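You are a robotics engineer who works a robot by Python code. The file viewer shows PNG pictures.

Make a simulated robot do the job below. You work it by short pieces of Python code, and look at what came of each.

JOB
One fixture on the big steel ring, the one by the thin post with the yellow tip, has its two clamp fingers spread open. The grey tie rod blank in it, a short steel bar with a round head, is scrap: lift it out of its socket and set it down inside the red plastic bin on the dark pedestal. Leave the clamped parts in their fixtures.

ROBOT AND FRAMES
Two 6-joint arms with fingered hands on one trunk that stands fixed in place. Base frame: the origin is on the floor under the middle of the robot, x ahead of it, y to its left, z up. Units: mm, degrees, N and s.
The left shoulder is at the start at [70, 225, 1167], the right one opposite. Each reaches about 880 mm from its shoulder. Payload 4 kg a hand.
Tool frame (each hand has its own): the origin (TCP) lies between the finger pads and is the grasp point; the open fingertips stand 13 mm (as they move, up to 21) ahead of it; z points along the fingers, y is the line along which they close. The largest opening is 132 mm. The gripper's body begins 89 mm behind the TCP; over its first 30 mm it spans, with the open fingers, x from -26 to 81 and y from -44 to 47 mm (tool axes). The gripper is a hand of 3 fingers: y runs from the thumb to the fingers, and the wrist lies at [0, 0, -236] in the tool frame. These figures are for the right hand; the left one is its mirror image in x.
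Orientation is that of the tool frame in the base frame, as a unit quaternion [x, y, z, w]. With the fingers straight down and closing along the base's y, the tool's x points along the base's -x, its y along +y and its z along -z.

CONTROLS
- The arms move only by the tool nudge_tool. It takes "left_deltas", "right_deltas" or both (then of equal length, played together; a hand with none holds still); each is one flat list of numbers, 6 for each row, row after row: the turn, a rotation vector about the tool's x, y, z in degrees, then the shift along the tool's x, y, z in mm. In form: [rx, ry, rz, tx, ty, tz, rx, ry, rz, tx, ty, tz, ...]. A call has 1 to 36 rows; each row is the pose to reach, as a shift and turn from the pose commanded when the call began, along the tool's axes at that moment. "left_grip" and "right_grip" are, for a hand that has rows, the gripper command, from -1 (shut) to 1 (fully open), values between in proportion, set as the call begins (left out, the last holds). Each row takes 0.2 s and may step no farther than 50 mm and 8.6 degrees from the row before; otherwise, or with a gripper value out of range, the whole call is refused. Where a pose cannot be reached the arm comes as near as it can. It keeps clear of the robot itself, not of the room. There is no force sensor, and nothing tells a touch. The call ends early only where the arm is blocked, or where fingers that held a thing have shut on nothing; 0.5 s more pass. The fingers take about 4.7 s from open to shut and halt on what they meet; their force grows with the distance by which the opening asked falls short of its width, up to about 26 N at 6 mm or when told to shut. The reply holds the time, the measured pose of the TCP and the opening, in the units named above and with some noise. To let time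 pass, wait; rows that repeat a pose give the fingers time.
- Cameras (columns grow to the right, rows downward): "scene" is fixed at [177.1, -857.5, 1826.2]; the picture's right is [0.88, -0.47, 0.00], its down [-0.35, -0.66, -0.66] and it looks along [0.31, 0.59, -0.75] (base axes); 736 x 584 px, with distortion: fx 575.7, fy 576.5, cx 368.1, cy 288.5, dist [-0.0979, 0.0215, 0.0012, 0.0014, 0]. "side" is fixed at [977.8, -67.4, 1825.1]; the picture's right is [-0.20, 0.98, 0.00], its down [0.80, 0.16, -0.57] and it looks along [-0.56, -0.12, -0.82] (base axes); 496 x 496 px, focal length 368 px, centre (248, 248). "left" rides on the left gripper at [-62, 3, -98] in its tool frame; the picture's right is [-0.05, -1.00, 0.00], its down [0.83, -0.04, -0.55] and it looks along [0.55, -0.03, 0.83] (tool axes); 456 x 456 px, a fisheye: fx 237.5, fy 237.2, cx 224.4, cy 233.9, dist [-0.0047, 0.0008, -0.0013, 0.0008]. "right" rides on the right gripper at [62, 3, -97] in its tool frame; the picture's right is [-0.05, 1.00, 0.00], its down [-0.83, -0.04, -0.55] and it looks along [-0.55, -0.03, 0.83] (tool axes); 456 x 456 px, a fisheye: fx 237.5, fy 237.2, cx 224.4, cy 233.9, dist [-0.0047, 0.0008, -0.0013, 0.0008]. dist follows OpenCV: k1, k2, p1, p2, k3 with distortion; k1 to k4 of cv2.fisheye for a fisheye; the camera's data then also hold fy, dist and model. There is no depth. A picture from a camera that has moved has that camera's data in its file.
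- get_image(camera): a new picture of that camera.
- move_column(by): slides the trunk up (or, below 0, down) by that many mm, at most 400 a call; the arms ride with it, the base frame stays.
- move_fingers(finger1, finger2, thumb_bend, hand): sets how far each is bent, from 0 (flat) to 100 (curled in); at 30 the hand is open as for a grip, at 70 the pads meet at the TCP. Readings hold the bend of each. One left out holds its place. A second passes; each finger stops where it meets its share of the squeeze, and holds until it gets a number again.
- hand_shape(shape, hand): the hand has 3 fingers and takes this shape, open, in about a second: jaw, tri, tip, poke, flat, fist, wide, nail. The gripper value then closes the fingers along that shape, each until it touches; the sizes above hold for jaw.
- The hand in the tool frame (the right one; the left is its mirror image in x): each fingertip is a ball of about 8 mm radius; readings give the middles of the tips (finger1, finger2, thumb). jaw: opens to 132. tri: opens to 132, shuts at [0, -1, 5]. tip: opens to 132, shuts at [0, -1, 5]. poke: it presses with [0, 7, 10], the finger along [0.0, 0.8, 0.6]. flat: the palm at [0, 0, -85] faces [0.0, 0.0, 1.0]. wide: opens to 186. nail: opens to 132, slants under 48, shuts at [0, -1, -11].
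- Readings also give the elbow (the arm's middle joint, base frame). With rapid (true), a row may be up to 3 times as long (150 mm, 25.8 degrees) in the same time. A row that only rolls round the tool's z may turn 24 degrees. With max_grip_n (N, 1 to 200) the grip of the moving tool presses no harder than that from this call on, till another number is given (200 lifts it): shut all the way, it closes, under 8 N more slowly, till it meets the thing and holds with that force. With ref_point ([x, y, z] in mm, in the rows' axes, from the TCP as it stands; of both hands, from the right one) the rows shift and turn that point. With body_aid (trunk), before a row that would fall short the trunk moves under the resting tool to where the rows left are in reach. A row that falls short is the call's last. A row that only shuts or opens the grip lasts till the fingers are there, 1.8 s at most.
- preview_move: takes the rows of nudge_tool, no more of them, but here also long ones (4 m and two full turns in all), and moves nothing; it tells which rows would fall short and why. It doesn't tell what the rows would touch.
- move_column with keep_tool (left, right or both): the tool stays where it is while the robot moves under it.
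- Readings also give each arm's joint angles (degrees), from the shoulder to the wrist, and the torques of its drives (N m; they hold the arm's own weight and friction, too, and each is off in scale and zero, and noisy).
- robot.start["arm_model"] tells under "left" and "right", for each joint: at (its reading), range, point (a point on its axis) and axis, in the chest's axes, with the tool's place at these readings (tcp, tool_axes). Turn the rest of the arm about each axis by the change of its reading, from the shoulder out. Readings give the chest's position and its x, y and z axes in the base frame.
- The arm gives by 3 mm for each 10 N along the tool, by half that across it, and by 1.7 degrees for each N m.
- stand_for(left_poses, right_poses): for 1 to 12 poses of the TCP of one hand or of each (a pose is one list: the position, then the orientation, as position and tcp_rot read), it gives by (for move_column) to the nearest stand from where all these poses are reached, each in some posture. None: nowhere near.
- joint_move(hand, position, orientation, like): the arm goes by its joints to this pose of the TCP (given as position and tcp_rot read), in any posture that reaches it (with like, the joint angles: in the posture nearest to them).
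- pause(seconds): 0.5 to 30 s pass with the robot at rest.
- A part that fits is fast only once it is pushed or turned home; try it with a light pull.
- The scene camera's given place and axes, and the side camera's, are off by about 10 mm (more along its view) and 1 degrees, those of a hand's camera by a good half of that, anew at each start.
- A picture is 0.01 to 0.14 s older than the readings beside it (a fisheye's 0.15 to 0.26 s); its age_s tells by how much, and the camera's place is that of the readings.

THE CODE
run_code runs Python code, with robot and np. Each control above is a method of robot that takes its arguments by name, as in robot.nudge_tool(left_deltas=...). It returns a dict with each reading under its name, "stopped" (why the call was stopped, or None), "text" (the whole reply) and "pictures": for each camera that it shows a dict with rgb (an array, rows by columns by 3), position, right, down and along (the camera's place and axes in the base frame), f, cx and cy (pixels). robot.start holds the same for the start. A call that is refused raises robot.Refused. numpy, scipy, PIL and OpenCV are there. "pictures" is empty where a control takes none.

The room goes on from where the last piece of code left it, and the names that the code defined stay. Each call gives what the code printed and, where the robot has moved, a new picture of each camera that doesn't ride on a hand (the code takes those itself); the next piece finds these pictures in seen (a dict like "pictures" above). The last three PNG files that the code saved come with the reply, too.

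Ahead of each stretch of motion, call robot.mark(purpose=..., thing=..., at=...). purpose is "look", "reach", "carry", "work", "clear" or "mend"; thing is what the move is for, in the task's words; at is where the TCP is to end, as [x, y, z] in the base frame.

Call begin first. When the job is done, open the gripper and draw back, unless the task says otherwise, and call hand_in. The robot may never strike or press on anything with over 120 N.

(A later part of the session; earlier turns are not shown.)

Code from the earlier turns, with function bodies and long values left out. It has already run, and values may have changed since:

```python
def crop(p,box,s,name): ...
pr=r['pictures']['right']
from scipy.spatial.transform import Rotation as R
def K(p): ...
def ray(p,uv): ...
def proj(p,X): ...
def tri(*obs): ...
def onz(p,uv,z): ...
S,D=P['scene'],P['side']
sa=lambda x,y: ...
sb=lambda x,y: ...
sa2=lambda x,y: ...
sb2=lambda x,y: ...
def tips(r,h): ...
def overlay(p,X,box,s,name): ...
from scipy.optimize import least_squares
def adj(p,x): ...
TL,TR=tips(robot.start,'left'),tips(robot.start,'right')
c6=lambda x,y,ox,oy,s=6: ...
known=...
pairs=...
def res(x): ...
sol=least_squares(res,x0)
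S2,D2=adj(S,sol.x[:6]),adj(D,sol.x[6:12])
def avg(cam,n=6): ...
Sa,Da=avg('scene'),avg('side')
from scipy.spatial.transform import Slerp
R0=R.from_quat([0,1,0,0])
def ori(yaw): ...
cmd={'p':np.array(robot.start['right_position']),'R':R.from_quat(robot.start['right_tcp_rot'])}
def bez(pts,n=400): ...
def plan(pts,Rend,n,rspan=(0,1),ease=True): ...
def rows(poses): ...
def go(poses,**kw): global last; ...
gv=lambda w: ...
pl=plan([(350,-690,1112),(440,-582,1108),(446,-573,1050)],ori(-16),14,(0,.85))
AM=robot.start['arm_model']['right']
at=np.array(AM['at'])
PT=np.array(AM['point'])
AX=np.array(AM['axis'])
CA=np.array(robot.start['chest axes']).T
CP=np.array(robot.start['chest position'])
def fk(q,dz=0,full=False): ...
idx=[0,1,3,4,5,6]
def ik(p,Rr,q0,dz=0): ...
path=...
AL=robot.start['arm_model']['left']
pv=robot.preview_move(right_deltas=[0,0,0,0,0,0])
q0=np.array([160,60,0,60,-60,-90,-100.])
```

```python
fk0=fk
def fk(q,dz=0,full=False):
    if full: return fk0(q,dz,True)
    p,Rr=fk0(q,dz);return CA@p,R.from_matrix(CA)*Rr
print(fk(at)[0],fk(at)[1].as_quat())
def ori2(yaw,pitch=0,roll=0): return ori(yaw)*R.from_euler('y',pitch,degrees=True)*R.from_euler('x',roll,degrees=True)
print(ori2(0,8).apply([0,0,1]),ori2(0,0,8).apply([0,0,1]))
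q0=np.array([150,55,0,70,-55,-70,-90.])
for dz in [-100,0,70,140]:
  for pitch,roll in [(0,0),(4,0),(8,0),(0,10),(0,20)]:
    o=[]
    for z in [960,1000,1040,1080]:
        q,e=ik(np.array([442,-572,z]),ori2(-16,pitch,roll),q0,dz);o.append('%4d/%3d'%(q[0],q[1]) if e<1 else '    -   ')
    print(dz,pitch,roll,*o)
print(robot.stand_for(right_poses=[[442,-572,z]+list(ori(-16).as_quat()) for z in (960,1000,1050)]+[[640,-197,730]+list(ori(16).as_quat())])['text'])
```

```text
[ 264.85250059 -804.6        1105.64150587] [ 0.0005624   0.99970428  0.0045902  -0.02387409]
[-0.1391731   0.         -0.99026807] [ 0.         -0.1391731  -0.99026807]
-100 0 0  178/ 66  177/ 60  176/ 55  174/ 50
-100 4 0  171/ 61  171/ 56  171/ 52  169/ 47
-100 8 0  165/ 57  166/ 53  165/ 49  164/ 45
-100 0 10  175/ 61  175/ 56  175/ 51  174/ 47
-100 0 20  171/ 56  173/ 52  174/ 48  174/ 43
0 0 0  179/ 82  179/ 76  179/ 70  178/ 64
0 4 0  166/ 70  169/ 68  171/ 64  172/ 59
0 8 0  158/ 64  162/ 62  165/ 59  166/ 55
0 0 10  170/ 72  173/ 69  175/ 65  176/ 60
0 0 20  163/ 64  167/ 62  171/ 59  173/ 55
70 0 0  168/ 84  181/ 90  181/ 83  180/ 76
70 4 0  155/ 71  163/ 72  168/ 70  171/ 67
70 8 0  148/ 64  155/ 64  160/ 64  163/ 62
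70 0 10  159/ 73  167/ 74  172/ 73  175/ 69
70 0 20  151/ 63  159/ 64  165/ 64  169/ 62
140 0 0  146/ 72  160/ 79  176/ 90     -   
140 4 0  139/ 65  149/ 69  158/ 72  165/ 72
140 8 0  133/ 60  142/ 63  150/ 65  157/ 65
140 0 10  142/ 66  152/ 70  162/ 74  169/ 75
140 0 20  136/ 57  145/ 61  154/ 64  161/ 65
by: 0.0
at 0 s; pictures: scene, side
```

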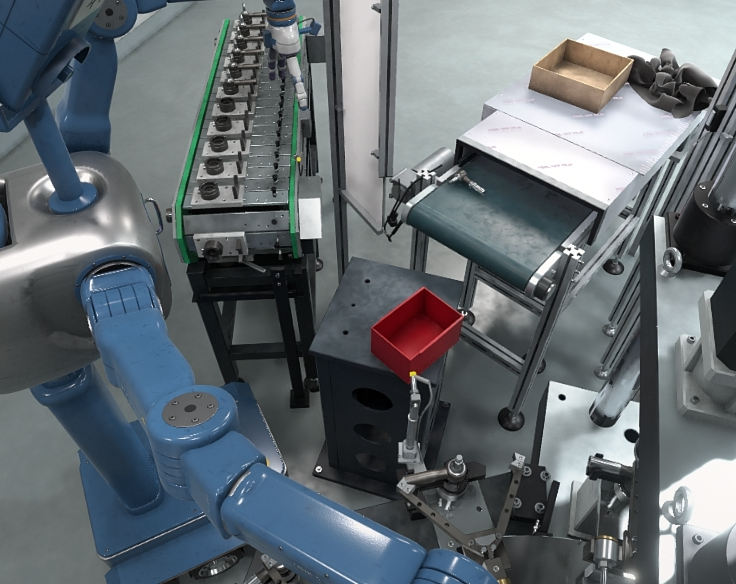

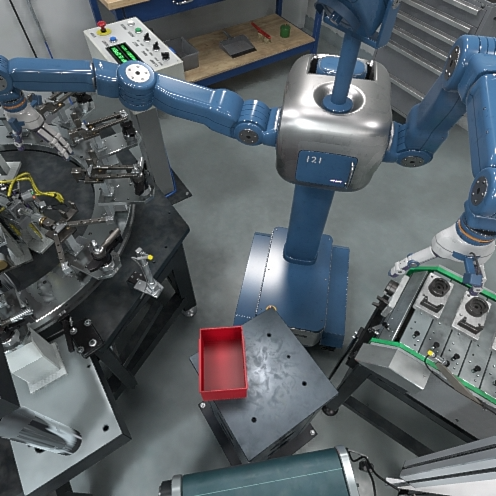

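```python
c5=lambda x,y:c6(x,y,0,140,5)
sc=np.array([c5(*a) for a in [(185,262),(160,215),(140,168),(110,168),(75,195),(52,235),(45,278)]])
hc=np.array([(350,270),(320,315),(280,338),(235,342),(238,410),(252,490),(285,555),(325,597)])/2
dens=lambda c,n:np.stack([np.interp(np.linspace(0,len(c)-1,n),range(len(c)),c[:,i]) for i in (0,1)],1)
for h in hc:
    print(h,min((tri((D2,s),(pr,h)) for s in dens(sc,80)),key=lambda t:t[1][0]))
for pitch in [0,4,6,8]:
    O=ori2(-16,pitch)
    pl=plan([(350,-775,1118),(440,-660,1118),(452,-576,1100),(446,-573,1050)],O,15,(0,.85))
    q=at.copy();qs=[]
    for p,Rr in pl:
        q,e=ik(p,Rr,q);qs.append((int(q[0]),int(q[3]),int(q[5])))
    print(pitch,qs)
    print(robot.preview_move(right_deltas=rows(pl+[((442,-572,1010),O),((442,-572,960),O),((444,-570,1050),O),((640,-197,1000),ori2(16,pitch)),((640,-197,850),ori2(16,pitch)),((640,-197,730),ori2(16,pitch))]))['text'])
```

```text
[175. 135.] (array([ 258.9, -886.4,  918.9]), [32.6, 32.6])
[160.  157.5] (array([ 272.7, -895.7,  923.3]), [16.1, 16.1])
[140. 169.] (array([ 276. , -912.4,  922.1]), [1.7, 1.7])
[117.5 171. ] (array([ 263.8, -922.2,  964.2]), [0.0, 0.0])
[119. 205.] (array([ 284.2, -902.9, 1016.2]), [0.2, 0.2])
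[126. 245.] (array([ 316.6, -896.9, 1034.9]), [0.0, 0.0])
[142.5 277.5] (array([ 340.6, -881.3, 1052.6]), [0.2, 0.2])
[162.5 298.5] (array([ 349.6, -860.8, 1070.1]), [0.1, 0.1])
0 [(170, 28, -103), (167, 28, -103), (164, 29, -102), (162, 32, -101), (162, 35, -100), (162, 40, -98), (164, 46, -97), (166, 52, -95), (167, 58, -93), (169, 64, -92), (171, 71, -90), (174, 77, -89), (175, 81, -88), (176, 84, -87), (177, 85, -87)]
every row is in reach
right fingertips at the last pose, as now bent (base frame): [[608.0, -132.0, 717.0], [631.0, -126.0, 717.0], [661.0, -272.0, 720.0]]
4 [(169, 27, -103), (165, 27, -103), (162, 28, -102), (159, 30, -101), (158, 33, -100), (158, 37, -99), (159, 43, -98), (160, 48, -97), (162, 54, -95), (163, 60, -93), (166, 67, -92), (168, 73, -90), (169, 77, -89), (169, 79, -87), (170, 81, -87)]
every row is in reach
right fingertips at the last pose, as now bent (base frame): [[608.0, -132.0, 718.0], [631.0, -126.0, 717.0], [661.0, -272.0, 720.0]]
6 [(169, 27, -103), (165, 27, -103), (161, 27, -102), (157, 28, -102), (156, 31, -101), (156, 35, -100), (157, 41, -99), (158, 46, -98), (159, 52, -96), (160, 58, -95), (163, 64, -93), (165, 70, -91), (166, 75, -89), (166, 77, -88), (167, 79, -87)]
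every row is in reach
right fingertips at the last pose, as now bent (base frame): [[608.0, -132.0, 719.0], [631.0, -126.0, 716.0], [661.0, -272.0, 720.0]]
8 [(168, 27, -103), (164, 27, -103), (159, 26, -102), (156, 27, -102), (154, 29, -101), (153, 33, -101), (154, 39, -100), (155, 44, -99), (156, 50, -97), (158, 55, -96), (160, 62, -94), (162, 68, -92), (163, 72, -90), (163, 75, -89), (164, 76, -88)]
every row is in reach
right fingertips at the last pose, as now bent (base frame): [[608.0, -132.0, 719.0], [630.0, -126.0, 716.0], [660.0, -272.0, 720.0]]
at 0 s; pictures: scene, side
```

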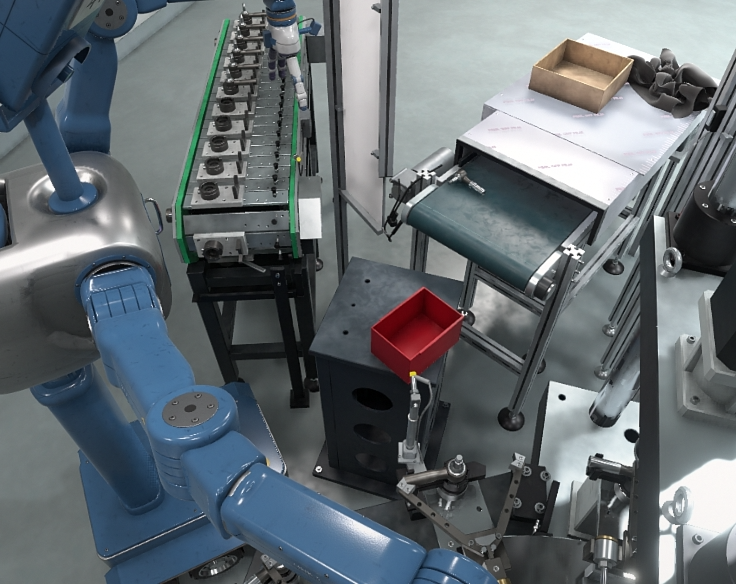

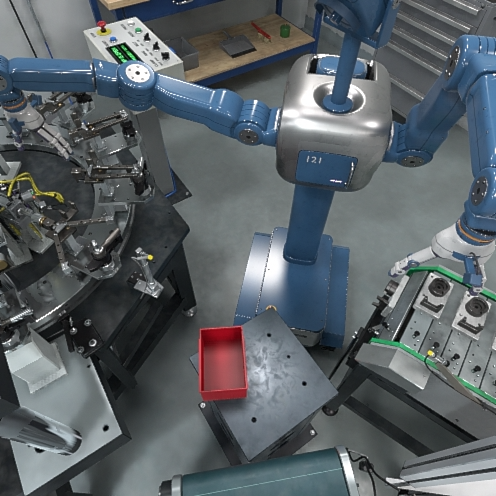

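```python
O=ori2(-16,5)
pl=plan([(345,-775,1128),(440,-660,1122),(451,-576,1100),(446,-573,1050)],O,15,(0,.85))
pv=robot.preview_move(right_deltas=rows(pl))['text'];print(pv)
if pv.startswith('every'):
    robot.mark(purpose='reach',thing='grey tie rod blank',at=[446,-573,1050])
    go(pl,right_grip=gv(48))
    h1=robot.get_image(camera='right')['pictures']['right']
    h1=avg('right',4)
    crop(h1,(0,0,456,456),2,'a.png');crop(h1,(140,90,320,270),5,'b.png')
    r1=last
```

```text
every row is in reach
right fingertips at the last pose, as now bent (base frame): [[453.0, -498.0, 1042.0], [476.0, -504.0, 1040.0], [424.0, -644.0, 1044.0]]
stopped: None
t: 4.0
right_position: [444.8, -572.6, 1048.1]
right_tcp_rot: [0.138, 0.99, 0.002, -0.041]
right_grip_width: 48.2
right_shape: jaw
right_bend: [56.0, 56.0, 55.0]
right_fingertips: [[11.7, 32.0, 5.4], [-12.4, 31.8, 4.9], [0.0, -33.2, 4.0]]
right_joint angles: [168.7, 61.0, 0.0, 80.9, -59.3, -87.0, -82.3]
right_joint torques: [2.1, -14.3, -0.5, -3.07, -0.35, -0.3, -0.16]
right_elbow: [128.7, -509.3, 1311.0]
right joints allow a turn about the tool's z of: [250.0, -80.0]
trunk travel left (down, up): [-700.0, 140.0]
chest position: [23.1, 0.0, 1164.9]
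chest axes: [[0.9998, 0.0, -0.019], [0.0, 1.0, 0.0001], [0.019, -0.0001, 0.9998]]
err [-1.2  0.4 -1.9] [-0.49 -0.19  0.15]
at 4 s; pictures: scene, side, a.png, b.png
```

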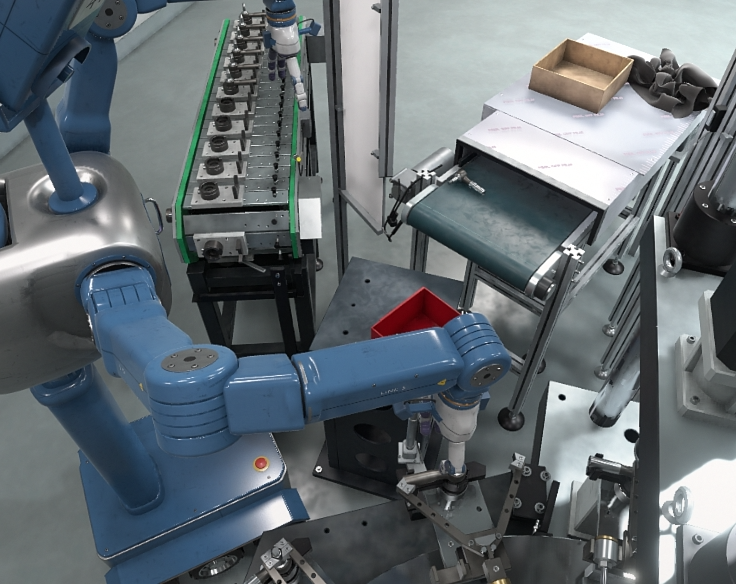

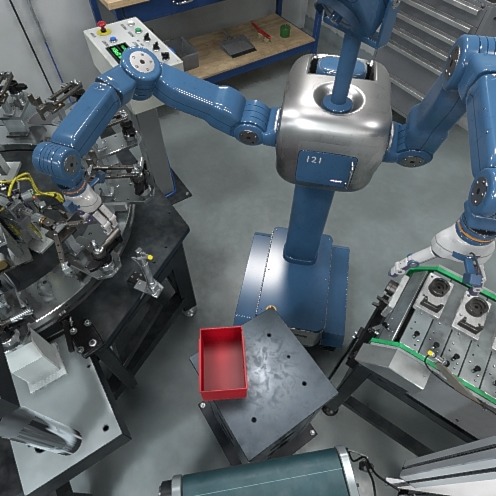

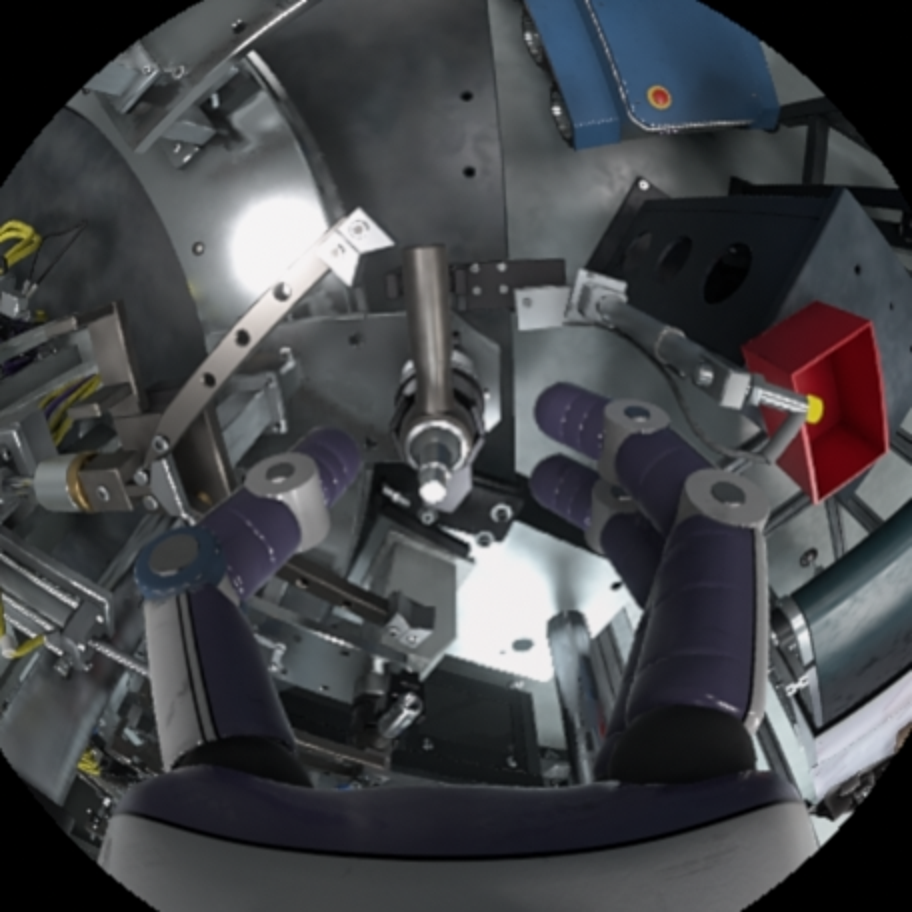

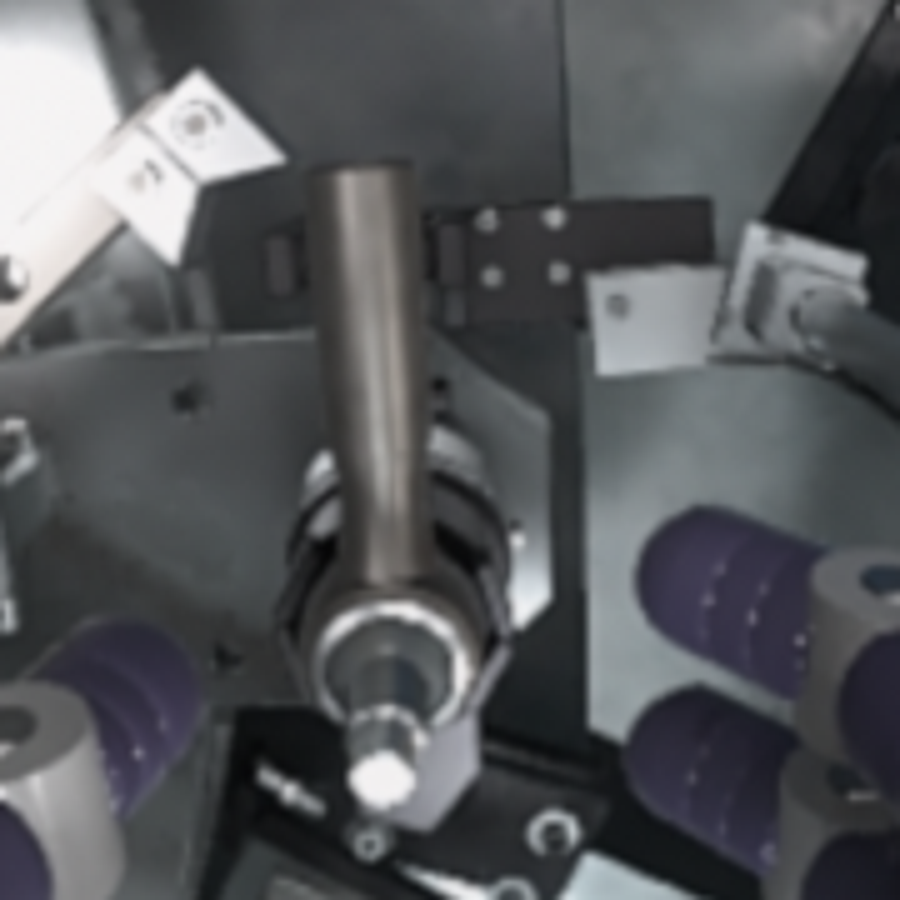

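```python
T1=tips(r1,'right')
overlay(h1,T1,(50,170,400,400),3,'a.png')
S1,D1=avg('scene',4),avg('side',4)
def cS(p): q=dict(S2);q['rgb']=p['rgb'];return q
def cD(p): q=dict(D2);q['rgb']=p['rgb'];return q
overlay(cS(S1),T1,(395,385,505,530),7,'b.png')
overlay(cD(D1),T1,(55,180,135,270),11,'c.png')
print(proj(h1,T1),proj(pr,TR))
```

```text
[[291.16647523 200.66630707]
 [286.7498094  241.62574117]
 [161.7684035  228.26743748]] [[360.27161824 199.12295265]
 [352.99047829 235.3249987 ]
 [ 89.52353569 231.72266172]]
at 4 s; pictures: a.png, b.png, c.png
```

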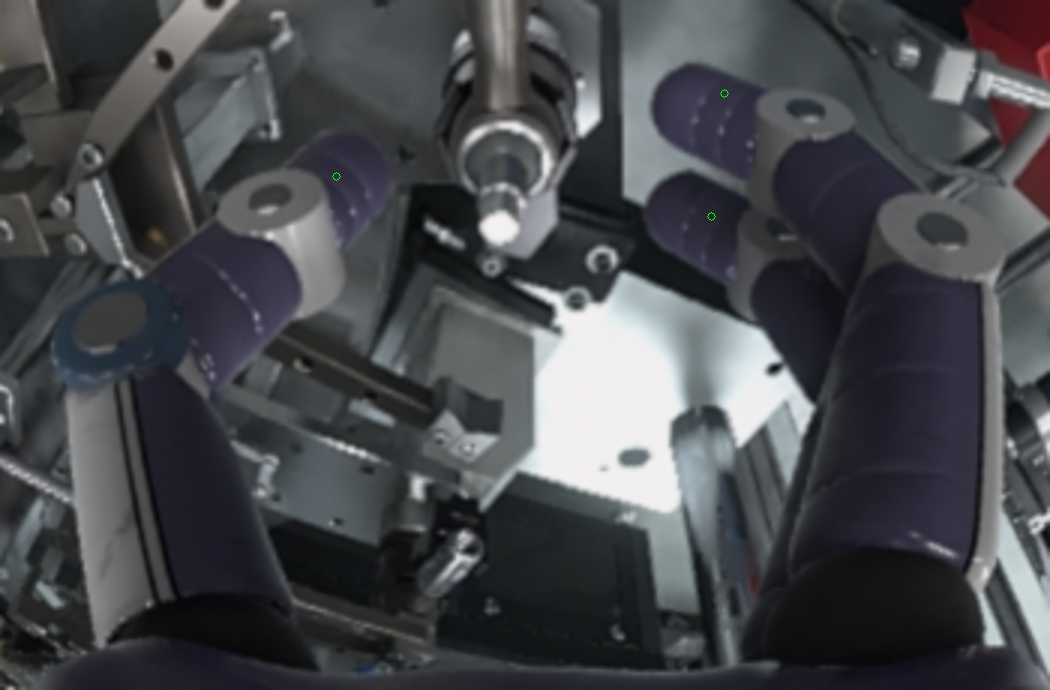

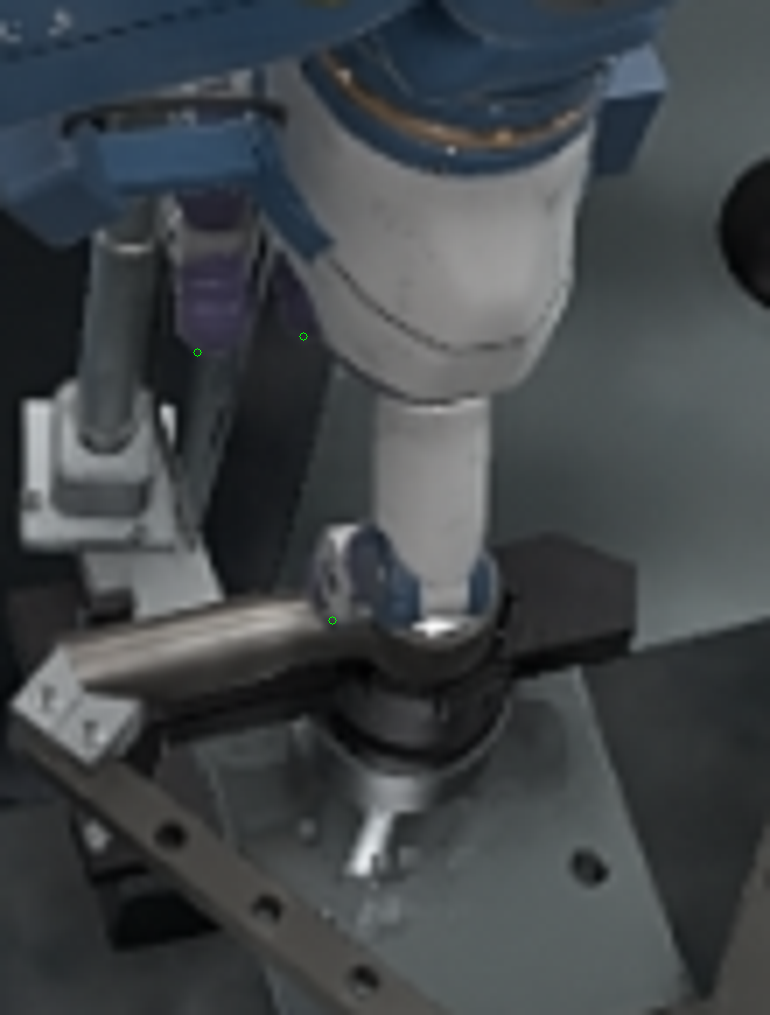

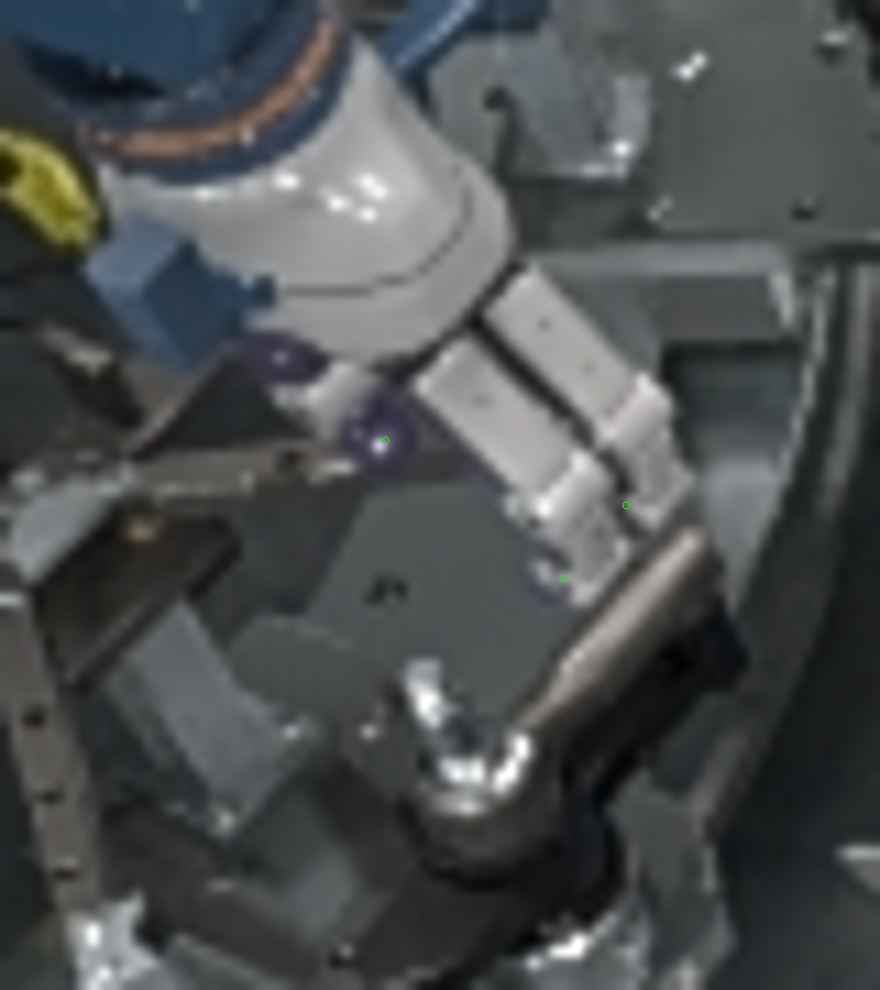

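```python
def adjh(p,r,x):
    Rt=R.from_quat(r['right_tcp_rot']);return adj(p,np.r_[Rt.apply(x[:3]),Rt.apply(x[3:6])])
h5=lambda x,y:c6(x,y,140,90,5);h2x=lambda x,y:c6(x,y,0,0,2);s8=lambda x,y:c6(x,y,385,440,8);d11=lambda x,y:c6(x,y,70,205,11)
known2=known+[('H1',T1[0],h5(714,582)),('H1',T1[1],h5(698,754)),('H1',T1[2],h5(128,693)),('H0',TR[0],h2x(701,408)),('H0',TR[2],h2x(205,460)),
 ('S',T1[0],c6(212,320,395,385,7)),('S',T1[2],c6(345,590,395,385,7)),('D',T1[2],c6(380,432,55,180,11))]
pts={n:{'S':a,'D':b} for n,a,b in pairs}
pts['stud top'].update(H1=h5(382,778),S=s8(596,138),D=d11(258,395))
pts['yellow'].update(H1=h2x(815,408),H0=h2x(856,594))
pts['bolt'].update(H1=h2x(104,493),H0=h2x(538,594))
pts['jawL'].update(H1=h5(172,155))
for n,a in [('rim -x-y',(789,375)),('rim -x+y',(871,322)),('rim +x+y',(888,450)),('rim +x-y',(817,501)),('hole1',(857,269))]: pts[n]['H1']=h2x(*a)
pts['scr1']={'H1':h5(195,124),'S':s8(133,357)};pts['scr2']={'H1':h5(146,180),'S':s8(183,398)}
pts['jawtip']={'H1':h5(288,160),'S':s8(152,296)};pts['jawtip2']={'H1':h5(177,264),'S':s8(243,362)};pts['jawc']={'H1':h5(198,67),'S':s8(95,365)}
for i,(a,b,c) in enumerate([((283,291),(274,511),(318,160)),((243,338),(384,596),(222,172)),((208,380),(495,680),(125,185))]): pts['fh%d'%i]={'H1':h2x(*a),'S':s8(*b),'D':d11(*c)}
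pts['ring']={'H1':h5(392,668),'S':s8(573,215)}
pts['estop']={'H1':h2x(660,97),'S':(260,463.5)}
names=list(pts)
def cams(x): return {'S':adj(S,x[:6]),'D':adj(D,x[6:12]),'H0':adjh(pr,robot.start,x[12:18]),'H1':adjh(h1,r1,x[12:18])}
def res(x):
    C=cams(x);o=[]
    for c,X,uv in known2: o+=list((proj(C[c],X)[0]-uv)/(1.5 if c[0]=='H' else .8))
    for i,n in enumerate(names):
        for c,uv in pts[n].items(): o+=list((proj(C[c],x[18+3*i:21+3*i])[0]-uv)/(1 if c[0]=='H' else .5))
    o+=list(x[:3]/0.7)+list(x[3:6]/10)+list(x[6:9]/0.7)+list(x[9:12]/10)+list(x[12:15]/.5)+list(x[15:18]/6)
    return np.array(o)
x0=np.r_[sol.x[:12],np.zeros(6)];C=cams(x0)
x0=np.concatenate([x0]+[tri(*[(C[c],uv) for c,uv in pts[n].items()])[0] for n in names])
sol2=least_squares(res,x0,loss='soft_l1');print(sol2.x[:18].round(2),np.sqrt(np.mean(sol2.fun**2)));print(sol2.fun[:32].round(1))
C=cams(sol2.x);XH=sol2.x[12:18]
W={}
for n in names:
    W[n],e=tri(*[(C[c],uv) for c,uv in pts[n].items()]);print(n,W[n],e)
# bar axis as the cut of planes through its middle line
def plane(p,a,b):
    o,d1=ray(p,a);_,d2=ray(p,b);n=np.cross(d1,d2);n/=np.linalg.norm(n);return n,n@o
for z in [950,955,960,965]:
    print(z,[onz(C['H1'],h5(*a),z) for a in [(307,165),(413,163),(322,400),(428,400),(342,555),(428,555)]])
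    a=onz(C['H1'],h5(360,164),z);b=onz(C['H1'],h5(375,400),z);c=onz(C['H1'],h5(385,555),z)
    print('   ',((proj(C['S'],[a,b,c])+.5-[385,440])*8).round().tolist(),((proj(C['D'],[a,b,c])+.5-[70,205])*11).round().tolist())
```

```text
[ -0.15   0.18   0.32  -3.81 -11.05  19.53   0.55   0.28  -0.22   1.64   4.    -1.49  -0.09  -0.19  -0.4    6.68   1.05  -9.9 ] 0.5911387405928533
[-1.2  0.8 -0.7  0.3  0.7  0.3  1.6 -0.3 -0.8  0.5 -0.2 -0.4  0.1  0.3 -0.2 -0.9  0.2 -1.6 -0.1  0.3 -0.2 -0.1 -1.7 -1.  -3.1  0.9 -0.  -1.   0.5 -2.4  0.7
  1.4]
rim -x+y [ 549.5 -159.7  797.2] [0.8, 1.1, 0.7]
rim -x-y [ 581.9 -279.4  797.2] [0.9, 1.8, 2.4]
rim +x-y [ 753.4 -228.7  796.9] [1.4, 0.4, 1.1]
rim +x+y [ 719.  -108.8  797.3] [0.5, 1.0, 0.7]
bot +x-y [ 754.2 -229.9  704.7] [0.1, 0.1]
hole1 [519.8 -77.3 699.9] [0.9, 0.7, 1.3]
hole2 [575.9  -6.7 700.9] [0.1, 0.1]
hole3 [647.   50.5 699.9] [0.0, 0.0]
corner [418.9 -83.9 697.4] [1.4, 1.4]
corner2 [652.7 151.1 698. ] [0.1, 0.1]
stud top [ 475.9 -589.2 1008.2] [0.6, 0.5, 0.5]
yellow [ 491.6 -420.2 1003.4] [0.4, 0.4, 0.2, 1.0]
jawL [ 381.9 -586.6  997.1] [0.7, 0.6, 1.0]
jawR [ 560.5 -633.5  993.7] [0.5, 0.5]
bolt [ 433.6 -750.8  998.1] [0.4, 0.7, 0.5, 0.7]
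scr1 [ 378.  -582.4  998.2] [0.4, 0.4]
scr2 [ 382.9 -592.5  994.5] [0.0, 0.0]
jawtip [ 387.4 -572.8  996.6] [0.2, 0.2]
jawtip2 [ 395.9 -592.3  996.6] [0.2, 0.2]
jawc [ 370.8 -579.8  996.7] [0.1, 0.1]
fh0 [ 388.3 -618.5  989.7] [0.3, 0.5, 0.6]
fh1 [ 398.1 -641.6  989.8] [0.1, 0.1, 0.0]
fh2 [ 407.7 -664.6  990.1] [0.1, 0.2, 0.3]
ring [ 475.9 -589.   972. ] [0.5, 0.5]
estop [220.5 -83.5 250.5] [1.0, 1.0]
950 [array([ 389.1, -575.8,  950. ]), array([ 394.8, -558.6,  950. ]), array([ 430.2, -587.7,  950. ]), array([ 436.4, -569.7,  950. ]), array([ 459.9, -594.5,  950. ]), array([ 465. , -579.1,  950. ])]
    [[148.0, 356.0], [354.0, 313.0], [497.0, 282.0]] [[538.0, 293.0], [436.0, 406.0], [361.0, 488.0]]
955 [array([ 389.1, -575.3,  955. ]), array([ 394.7, -558.5,  955. ]), array([ 429.3, -586.9,  955. ]), array([ 435.2, -569.3,  955. ]), array([ 458.2, -593.5,  955. ]), array([ 463.2, -578.5,  955. ])]
    [[148.0, 345.0], [350.0, 303.0], [490.0, 273.0]] [[534.0, 281.0], [434.0, 392.0], [361.0, 472.0]]
960 [array([ 389.1, -574.7,  960. ]), array([ 394.5, -558.3,  960. ]), array([ 428.3, -586.1,  960. ]), array([ 434.1, -568.9,  960. ]), array([ 456.5, -592.5,  960. ]), array([ 461.3, -577.9,  960. ])]
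    [[148.0, 334.0], [346.0, 292.0], [483.0, 263.0]] [[531.0, 270.0], [432.0, 378.0], [361.0, 456.0]]
965 [array([ 389.1, -574.2,  965. ]), array([ 394.4, -558.2,  965. ]), array([ 427.3, -585.2,  965. ]), array([ 433. , -568.5,  965. ]), array([ 454.8, -591.6,  965. ]), array([ 459.5, -577.2,  965. ])]
    [[148.0, 322.0], [341.0, 282.0], [476.0, 253.0]] [[527.0, 258.0], [431.0, 364.0], [360.0, 441.0]]
at 4 s; pictures: none, as the robot has not moved
```

```python
def intool(cam,r,uv,x):
    o,d=ray(cam,uv);Rt=R.from_quat(r['right_tcp_rot']).inv();o=Rt.apply(o-r['right_position']);d=Rt.apply(d)
    return (o+d*(x-o[0])/d[0]).round(1)
for n,uv,x in [('f dip',(636,412),21),('f pip',(727,492),22),('f pip out',(768,500),22),('f base',(680,770),22),('t dip',(279,472),10),('t pip',(174,553),12),('t pip out',(135,565),12)]: print('48:',n,intool(C['H1'],r1,h2x(*uv),x))
for n,uv,x in [('f dip',(730,423),21),('f pip',(759,502),22),('f pip out',(799,515),22),('t dip',(176,477),10),('t pip',(161,559),12),('t pip out',(125,572),12)]: print('132:',n,intool(C['H0'],robot.start,h2x(*uv),x))
HC=np.array([476,-589.2,958.]);ub=np.array([-84,22.5,0]);ub/=np.linalg.norm(ub);vb=np.array([ub[1],-ub[0],0])
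loc=lambda X:np.array([(X-HC)@ub,(X-HC)@vb,X[2]]).round(1)
for n in ['jawtip','jawtip2','jawc','fh0','fh1','fh2','yellow']: print(n,loc(W[n]))
X,e=tri((C['H1'],h5(452,255)),(C['S'],s8(205,243)));print('lug',loc(X),e)
for a in [(452,225),(452,285),(280,238),(280,292),(440,255),(465,255),(268,265),(293,265)]: print(a,loc(onz(C['H1'],h5(*a),X[2])))
for a in [(300,640),(483,640),(277,620),(510,620),(307,165),(413,163),(322,400),(428,400),(342,555),(428,555),(330,450)]: print(a,loc(onz(C['H1'],h5(*a),958)))
g=(255*(h1['rgb']/255.)**0.55).astype(np.uint8);crop(g,(175,110,260,265),6,'a.png')
g=(255*(Sa['rgb']/255.)**0.55).astype(np.uint8);crop(g,(385,440,505,540),8,'b.png')
g=(255*(Da['rgb']/255.)**0.55).astype(np.uint8);crop(g,(70,205,140,285),11,'c.png')
```

```text
48: f dip [ 21.   43.2 -15.5]
48: f pip [ 22.   49.7 -47.9]
48: f pip out [ 22.   57.3 -51. ]
48: f base [ 22.   23.9 -92.8]
48: t dip [ 10.  -39.6 -17.9]
48: t pip [ 12.  -53.2 -48.2]
48: t pip out [ 12.  -61.4 -52.1]
132: f dip [ 21.   66.9 -22. ]
132: f pip [ 22.   56.3 -51.7]
132: f pip out [ 22.   63.  -56.2]
132: t dip [ 10.  -66.4 -18.9]
132: t pip [ 12.  -52.9 -50.3]
132: t pip out [ 12.  -60.1 -54.5]
jawtip [ 89.8  -7.1 996.6]
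jawtip2 [ 76.6 -23.7 996.6]
jawc [104.  -18.1 996.7]
fh0 [ 77.1 -51.  989.7]
fh1 [ 61.7 -70.8 989.8]
fh2 [ 46.5 -90.5 990.1]
yellow [  28.7  167.3 1003.4]
lug [ 71.5  14.2 964.6] [0.3, 0.3]
(452, 225) [ 76.2  14.5 964.6]
(452, 285) [ 66.3  13.9 964.6]
(280, 238) [ 76.  -13.3 964.6]
(280, 292) [ 67.  -14.1 964.6]
(440, 255) [ 71.4  12.2 964.6]
(465, 255) [ 71.1  16.3 964.6]
(268, 265) [ 71.8 -15.7 964.6]
(293, 265) [ 71.4 -11.7 964.6]
(300, 640) [  0.7 -18.  958. ]
(483, 640) [ -1.3  16.4 958. ]
(277, 620) [  5.  -21.8 958. ]
(510, 620) [  2.6  21.6 958. ]
(307, 165) [ 87.6  -8.8 958. ]
(413, 163) [ 86.6   8.7 958. ]
(322, 400) [ 46.4  -9.5 958. ]
(428, 400) [ 45.3   8.8 958. ]
(342, 555) [ 17.3  -8.5 958. ]
(428, 555) [ 16.3   7.1 958. ]
(330, 450) [ 37.3  -8.9 958. ]
at 4 s; pictures: a.png, b.png, c.png
```

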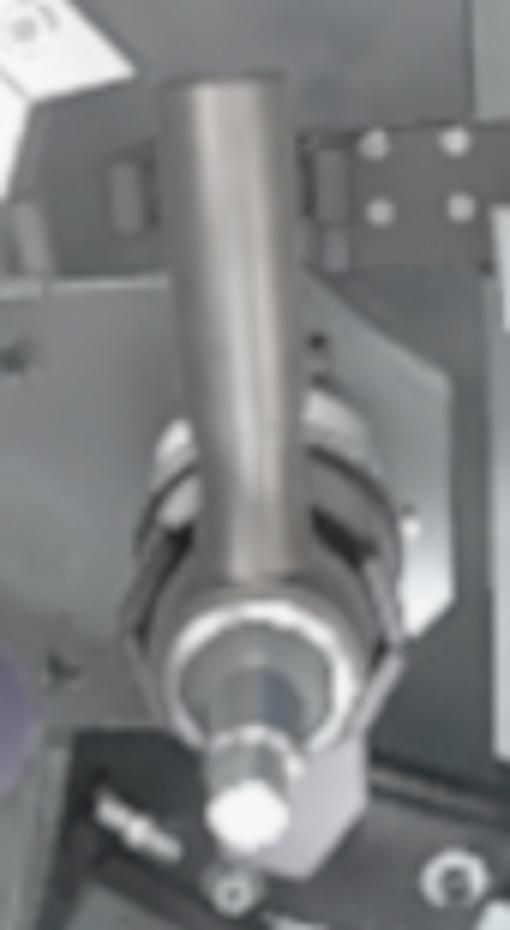

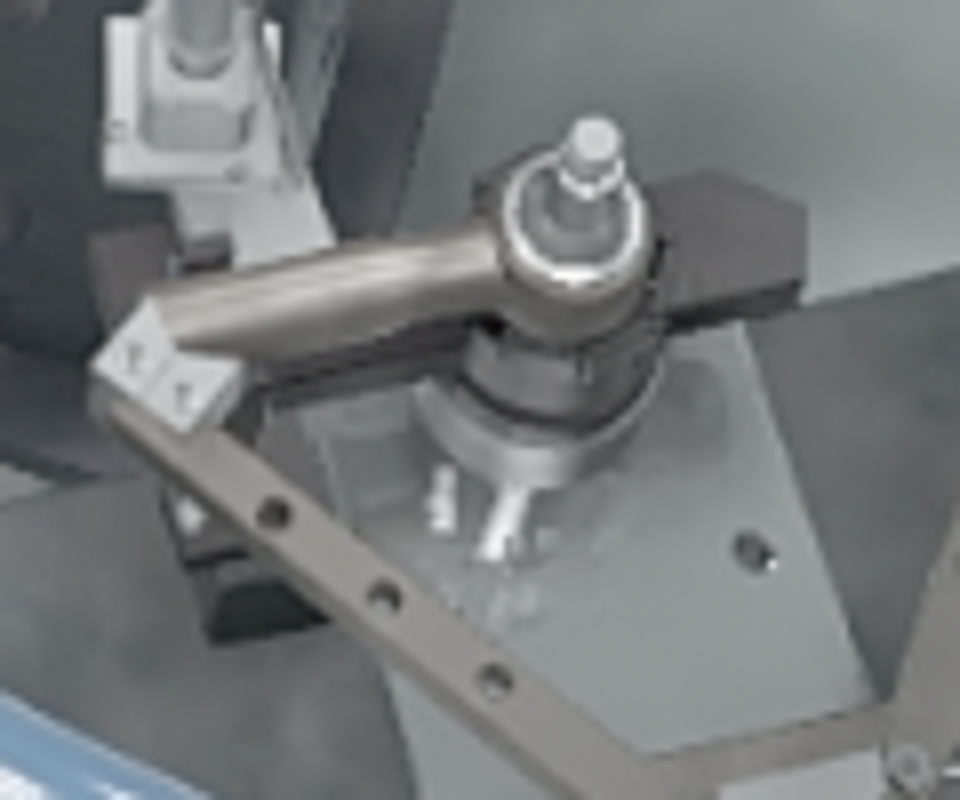

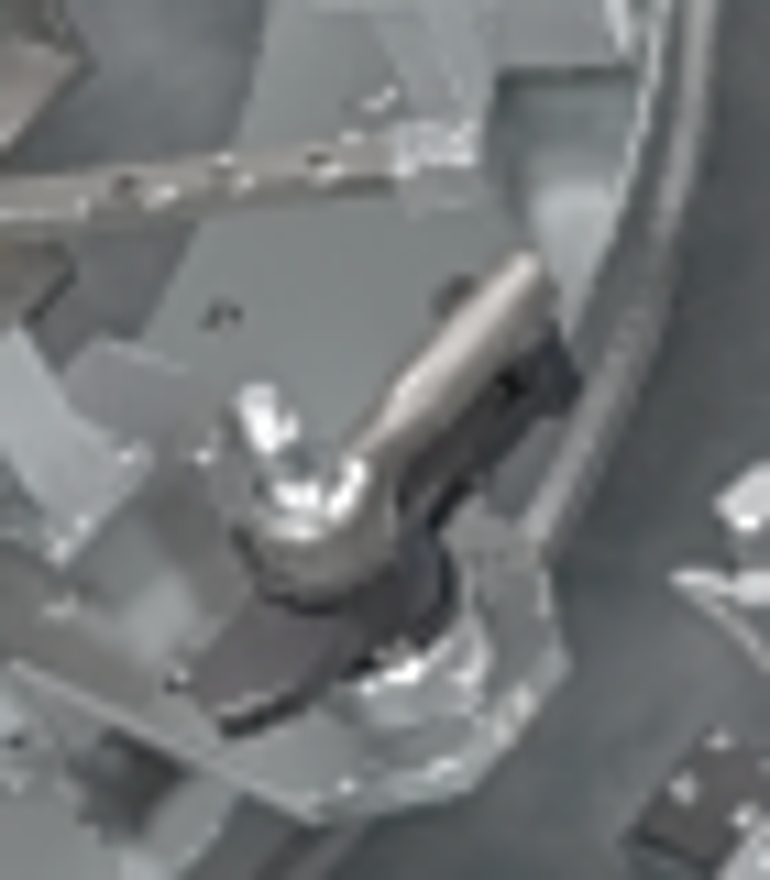

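```python
cmd['p']=cmd['p']+0.8*(np.array(last['right_position'])-cmd['p']);cmd['R']=R.from_rotvec(np.radians([-.4,-.15,.1]))*cmd['R']
O=ori2(-15,5)
G=HC+40.5*ub;G[2]=960
pl=plan([G+[0,0,45],G],O,8,(0,.6))
pv=robot.preview_move(right_deltas=rows(pl))['text'];print(G,pv)
if pv.startswith('every'):
    robot.mark(purpose='reach',thing='grey tie rod blank',at=[float(v) for v in G.round(1)])
    r2=go(pl)
    h2=adjh(avg('right',4),r2,XH)
    M=[W['stud top'],W['ring'],W['jawtip'],W['jawtip2'],W['fh0'],W['fh1']]+[HC+u*ub+v*vb for u in (87,45) for v in (-9,9)]
    overlay(h2,M,(0,0,456,456),2,'a.png');overlay(h2,M,(120,90,330,370),4,'b.png')
```

```text
[ 436.87910391 -578.72118855  960.        ] every row is in reach
right fingertips at the last pose, as now bent (base frame): [[433.0, -545.0, 955.0], [457.0, -551.0, 953.0], [428.0, -611.0, 955.0]]
stopped: None
t: 6.0
right_position: [437.4, -579.7, 958.4]
right_tcp_rot: [0.129, 0.99, 0.002, -0.048]
right_grip_width: 48.2
right_shape: jaw
right_bend: [56.0, 56.0, 55.0]
right_fingertips: [[11.7, 32.0, 5.4], [-12.4, 31.8, 4.9], [0.0, -33.2, 4.0]]
right_joint angles: [164.0, 69.3, 0.0, 84.4, -67.3, -80.4, -80.7]
right_joint torques: [1.2, -14.4, -0.39, -0.14, -0.53, -0.34, 0.09]
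right_elbow: [128.9, -528.0, 1271.1]
right joints allow a turn about the tool's z of: [250.0, -80.0]
trunk travel left (down, up): [-700.0, 140.0]
chest position: [23.2, 0.0, 1164.9]
chest axes: [[0.9998, 0.0, -0.0191], [0.0, 1.0, 0.0001], [0.0191, -0.0001, 0.9998]]
err [ 0.52089609 -0.97881145 -1.6       ] [-0.34  0.6   0.17]
at 6 s; pictures: scene, side, a.png, b.png
```

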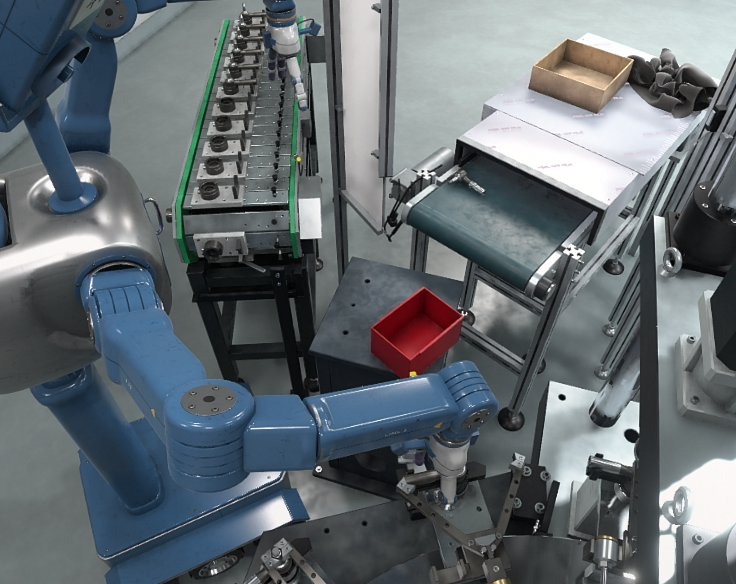

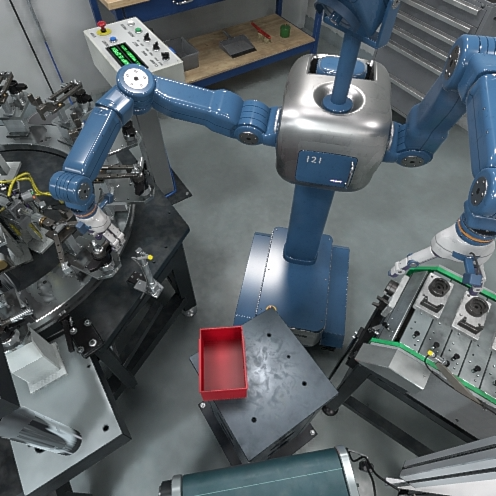

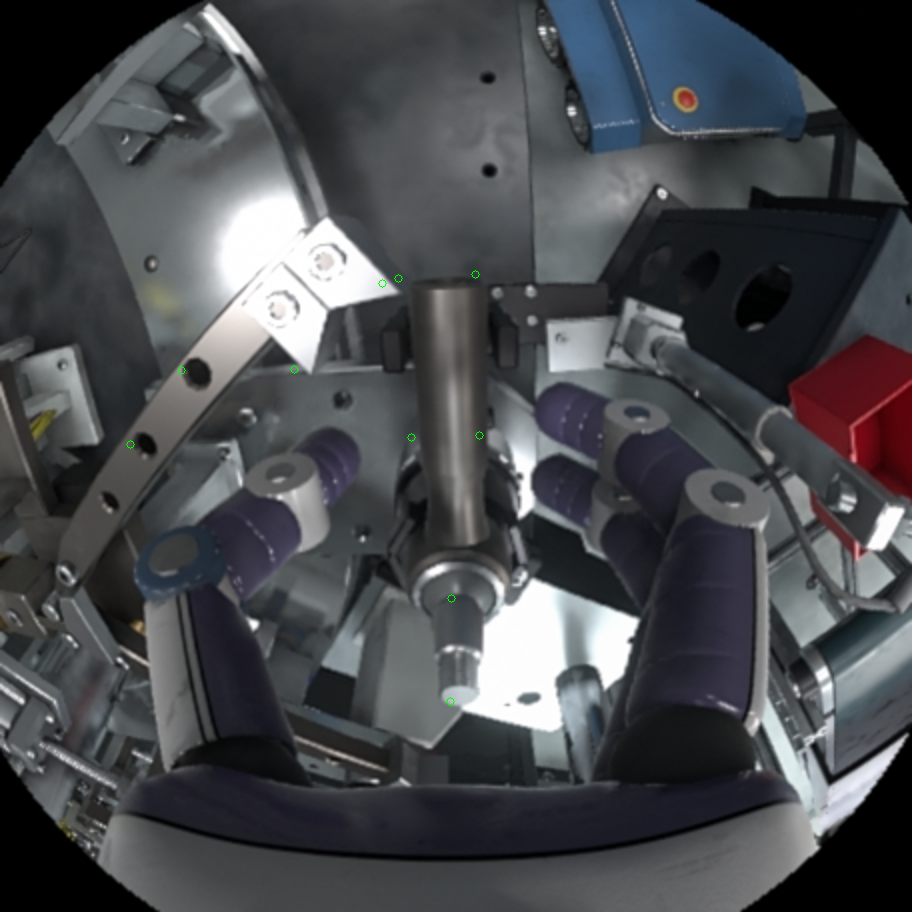

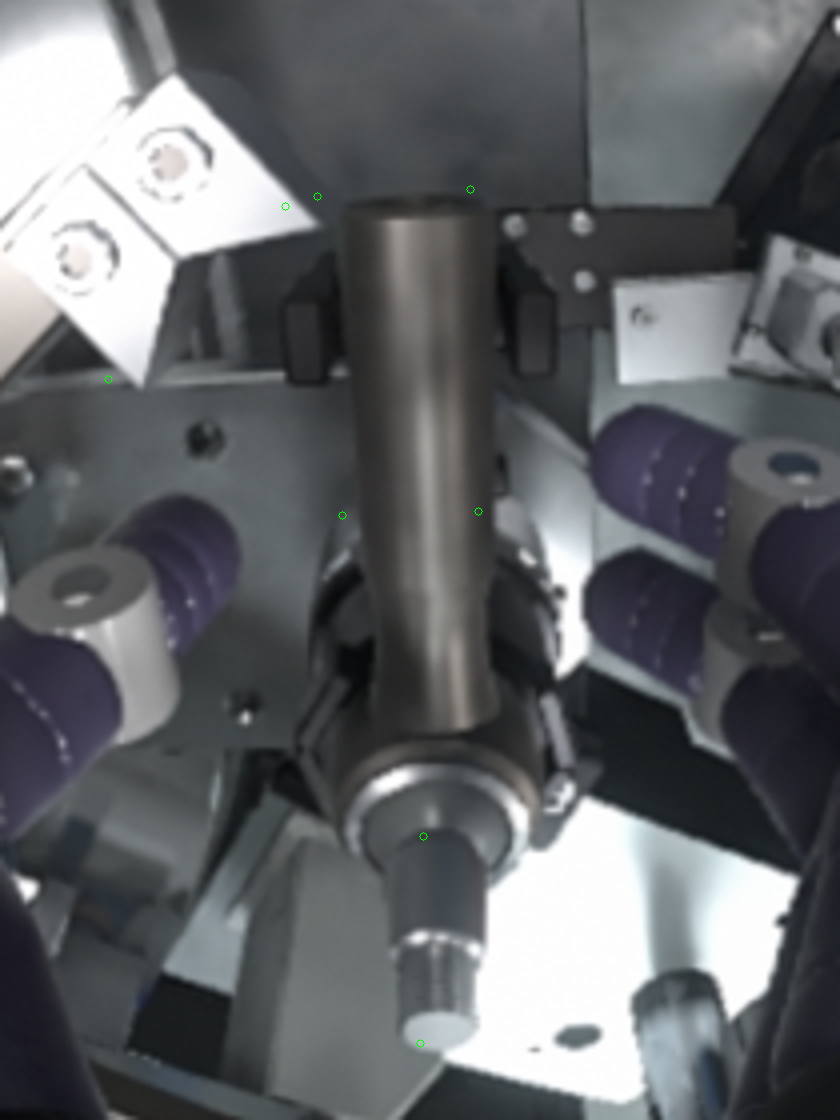

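```python
h2raw=avg('right',2)
h4=lambda x,y:c6(x,y,120,90,4)
for n,a in [('stud top',h4(440,1031)),('ring',h4(436,826)),('jawtip',h4(320,225)),('jawtip2',h4(143,388)),('jawc',h4(175,72)),('scr1',h4(173,163)),('scr2',h4(83,257)),('fh0',h2x(197,373)),('fh1',h2x(146,444)),('fh2',h2x(108,502)),('estop',h2x(686,99)),('rim -x-y',h2x(853,428))]: pts[n]['H2']=a
pts['barend']={'H1':h5(361,167),'H2':h4(419,217)}
pts['lugR']={'H1':h5(452,255),'H2':h4(535,333),'S':s8(205,243)};pts['lugL']={'H1':h5(280,265),'H2':h4(305,340)}
pts['pl hole']={'H1':h5(618,304),'H2':h4(644,317)}
names=list(pts)
def cams(x): return {'S':adj(S,x[:6]),'D':adj(D,x[6:12]),'H0':adjh(pr,robot.start,x[12:18]+x[18:24]),'H1':adjh(h1,r1,x[12:18]+x[24:30]),'H2':adjh(h2raw,r2,x[12:18]+x[30:36]),'h0':adjh(pr,robot.start,x[12:18]),'h1':adjh(h1,r1,x[12:18])}
def res(x):
    C=cams(x);o=[]
    for c,X,uv in known2: o+=list((proj(C[c.replace('H','h')],X)[0]-uv)/(1.5 if c[0]=='H' else .8))
    for i,n in enumerate(names):
        for c,uv in pts[n].items(): o+=list((proj(C[c],x[36+3*i:39+3*i])[0]-uv)/(.7 if c[0]=='H' else .5))
    o+=list(x[:3]/0.7)+list(x[3:6]/10)+list(x[6:9]/0.7)+list(x[9:12]/10)+list(x[12:15]/.5)+list(x[15:18]/6)+list(x[18:36]/np.tile([.25]*3+[.6]*3,3))
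    return np.array(o)
x0=np.r_[sol2.x[:18],np.zeros(18)];C=cams(x0)
x0=np.concatenate([x0]+[tri(*[(C[c],uv) for c,uv in pts[n].items()])[0] for n in names])
sol3=least_squares(res,x0,loss='soft_l1',max_nfev=40);print(sol3.x[:36].round(2),np.sqrt(np.mean(sol3.fun**2)))
C=cams(sol3.x);XH=sol3.x[12:18]
for i,n in enumerate(names):
    W[n]=sol3.x[36+3*i:39+3*i];print(n,W[n].round(1),loc(W[n]))
print([loc(t) for t in tips(r2,'right')])
for z in [954,958,962]:
    print(z,[loc(onz(C['H2'],h4(*a),z))[:2] for a in [(343,208),(496,205),(358,515),(494,515)]],[loc(onz(C['H1'],h5(*a),z))[:2] for a in [(307,165),(413,163),(322,400),(428,400)]])
    a=onz(C['H2'],h4(419,207),z);b=onz(C['H2'],h4(426,515),z)
    print('   ',((proj(C['S'],[a,b])+.5-[385,440])*8).round().tolist(),((proj(C['D'],[a,b])+.5-[70,205])*11).round().tolist())
```

```text
[ -0.21  -0.03   0.33  -6.01  -9.73  19.49   0.42   0.09  -0.13  -0.95   7.31  -1.43   0.13  -0.31  -0.36   7.72   1.24 -10.77  -0.07  -0.01   0.08  -0.01
   0.02   0.01  -0.19  -0.14  -0.09  -0.99   1.58   0.55   0.04  -0.01  -0.04   0.47  -0.32  -1.25] 0.5838068180989482
rim -x+y [ 551.  -159.4  797.8] [ 38.7 434.6 797.8]
rim -x-y [ 583.6 -279.   799.8] [-23.7 327.5 799.8]
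rim +x-y [ 755.  -228.   798.7] [-176.   421.1  798.7]
rim +x+y [ 720.5 -108.3  798.1] [-111.7  527.8  798.1]
bot +x-y [ 756.  -229.4  705.9] [-177.4  420.   705.9]
hole1 [521.6 -77.1 701. ] [ 88.5 506.5 701. ]
hole2 [577.7  -6.6 701.6] [ 52.5 589.1 701.6]
hole3 [648.7  50.5 701. ] [ -1.3 662.6 701. ]
corner [420.6 -83.3 697.5] [184.4 474.3 697.5]
corner2 [654.3 150.8 699.2] [ 19.2 761.  699.2]
stud top [ 477.7 -588.  1007.3] [  -1.3    1.6 1007.3]
yellow [ 492.7 -419.2 1003.6] [  27.8  168.6 1003.6]
jawL [ 382.7 -585.8  997.4] [ 91.  -20.8 997.4]
jawR [ 561.6 -632.6  994. ] [-93.9 -19.8 994. ]
bolt [ 434.7 -750.6  998.1] [  -1.9 -166.6  998.1]
scr1 [ 379.5 -581.2  995.9] [ 95.3 -17.2 995.9]
scr2 [ 384.1 -591.8  995. ] [ 88.  -26.3 995. ]
jawtip [ 388.8 -571.5  994.7] [ 88.8  -5.5 994.7]
jawtip2 [ 397.2 -591.2  995.4] [ 75.6 -22.3 995.4]
jawc [ 372.2 -578.6  994.8] [103.  -16.6 994.8]
fh0 [ 389.3 -617.5  989.3] [ 76.4 -49.7 989.3]
fh1 [ 399.3 -640.9  988.7] [ 60.7 -69.7 988.7]
fh2 [ 409.  -664.   989.6] [ 45.4 -89.6 989.6]
ring [ 477.9 -588.2  969.7] [ -1.6   1.5 969.7]
estop [223.9 -84.8 249.9] [374.  422.  249.9]
barend [ 393.6 -564.7  969.1] [ 85.9   2.4 969.1]
lugR [ 412.1 -555.8  962.1] [ 70.4  15.8 962.1]
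lugL [ 405.2 -583.4  959.2] [ 69.9 -12.7 959.2]
pl hole [ 464.6 -514.5  781.4] [ 30.3  69.2 781.4]
[array([ 52. ,  31.1, 953.9]), array([ 28. ,  31. , 952.1]), array([ 40. , -34. , 954.7])]
954 [array([85.7, -7.3]), array([85.3, 11.7]), array([43.2, -8.1]), array([42.5, 10.9])] [array([86.5, -7.5]), array([85.5, 10.3]), array([44.3, -8.4]), array([43.2, 10.4])]
    [[149.0, 340.0], [354.0, 299.0]] [[538.0, 286.0], [435.0, 398.0]]
958 [array([86.1, -6.9]), array([85.8, 11.5]), array([44.9, -7.7]), array([44.3, 10.6])] [array([86.6, -7.1]), array([85.7, 10.4]), array([45.4, -7.9]), array([44.2, 10.5])]
    [[148.0, 332.0], [347.0, 292.0]] [[535.0, 276.0], [435.0, 385.0]]
962 [array([86.5, -6.6]), array([86.2, 11.2]), array([46.8, -7.4]), array([46.2, 10.4])] [array([86.7, -6.7]), array([85.8, 10.4]), array([46.4, -7.4]), array([45.2, 10.6])]
    [[147.0, 324.0], [340.0, 285.0]] [[532.0, 266.0], [435.0, 371.0]]
at 6 s; pictures: none, as the robot has not moved
```

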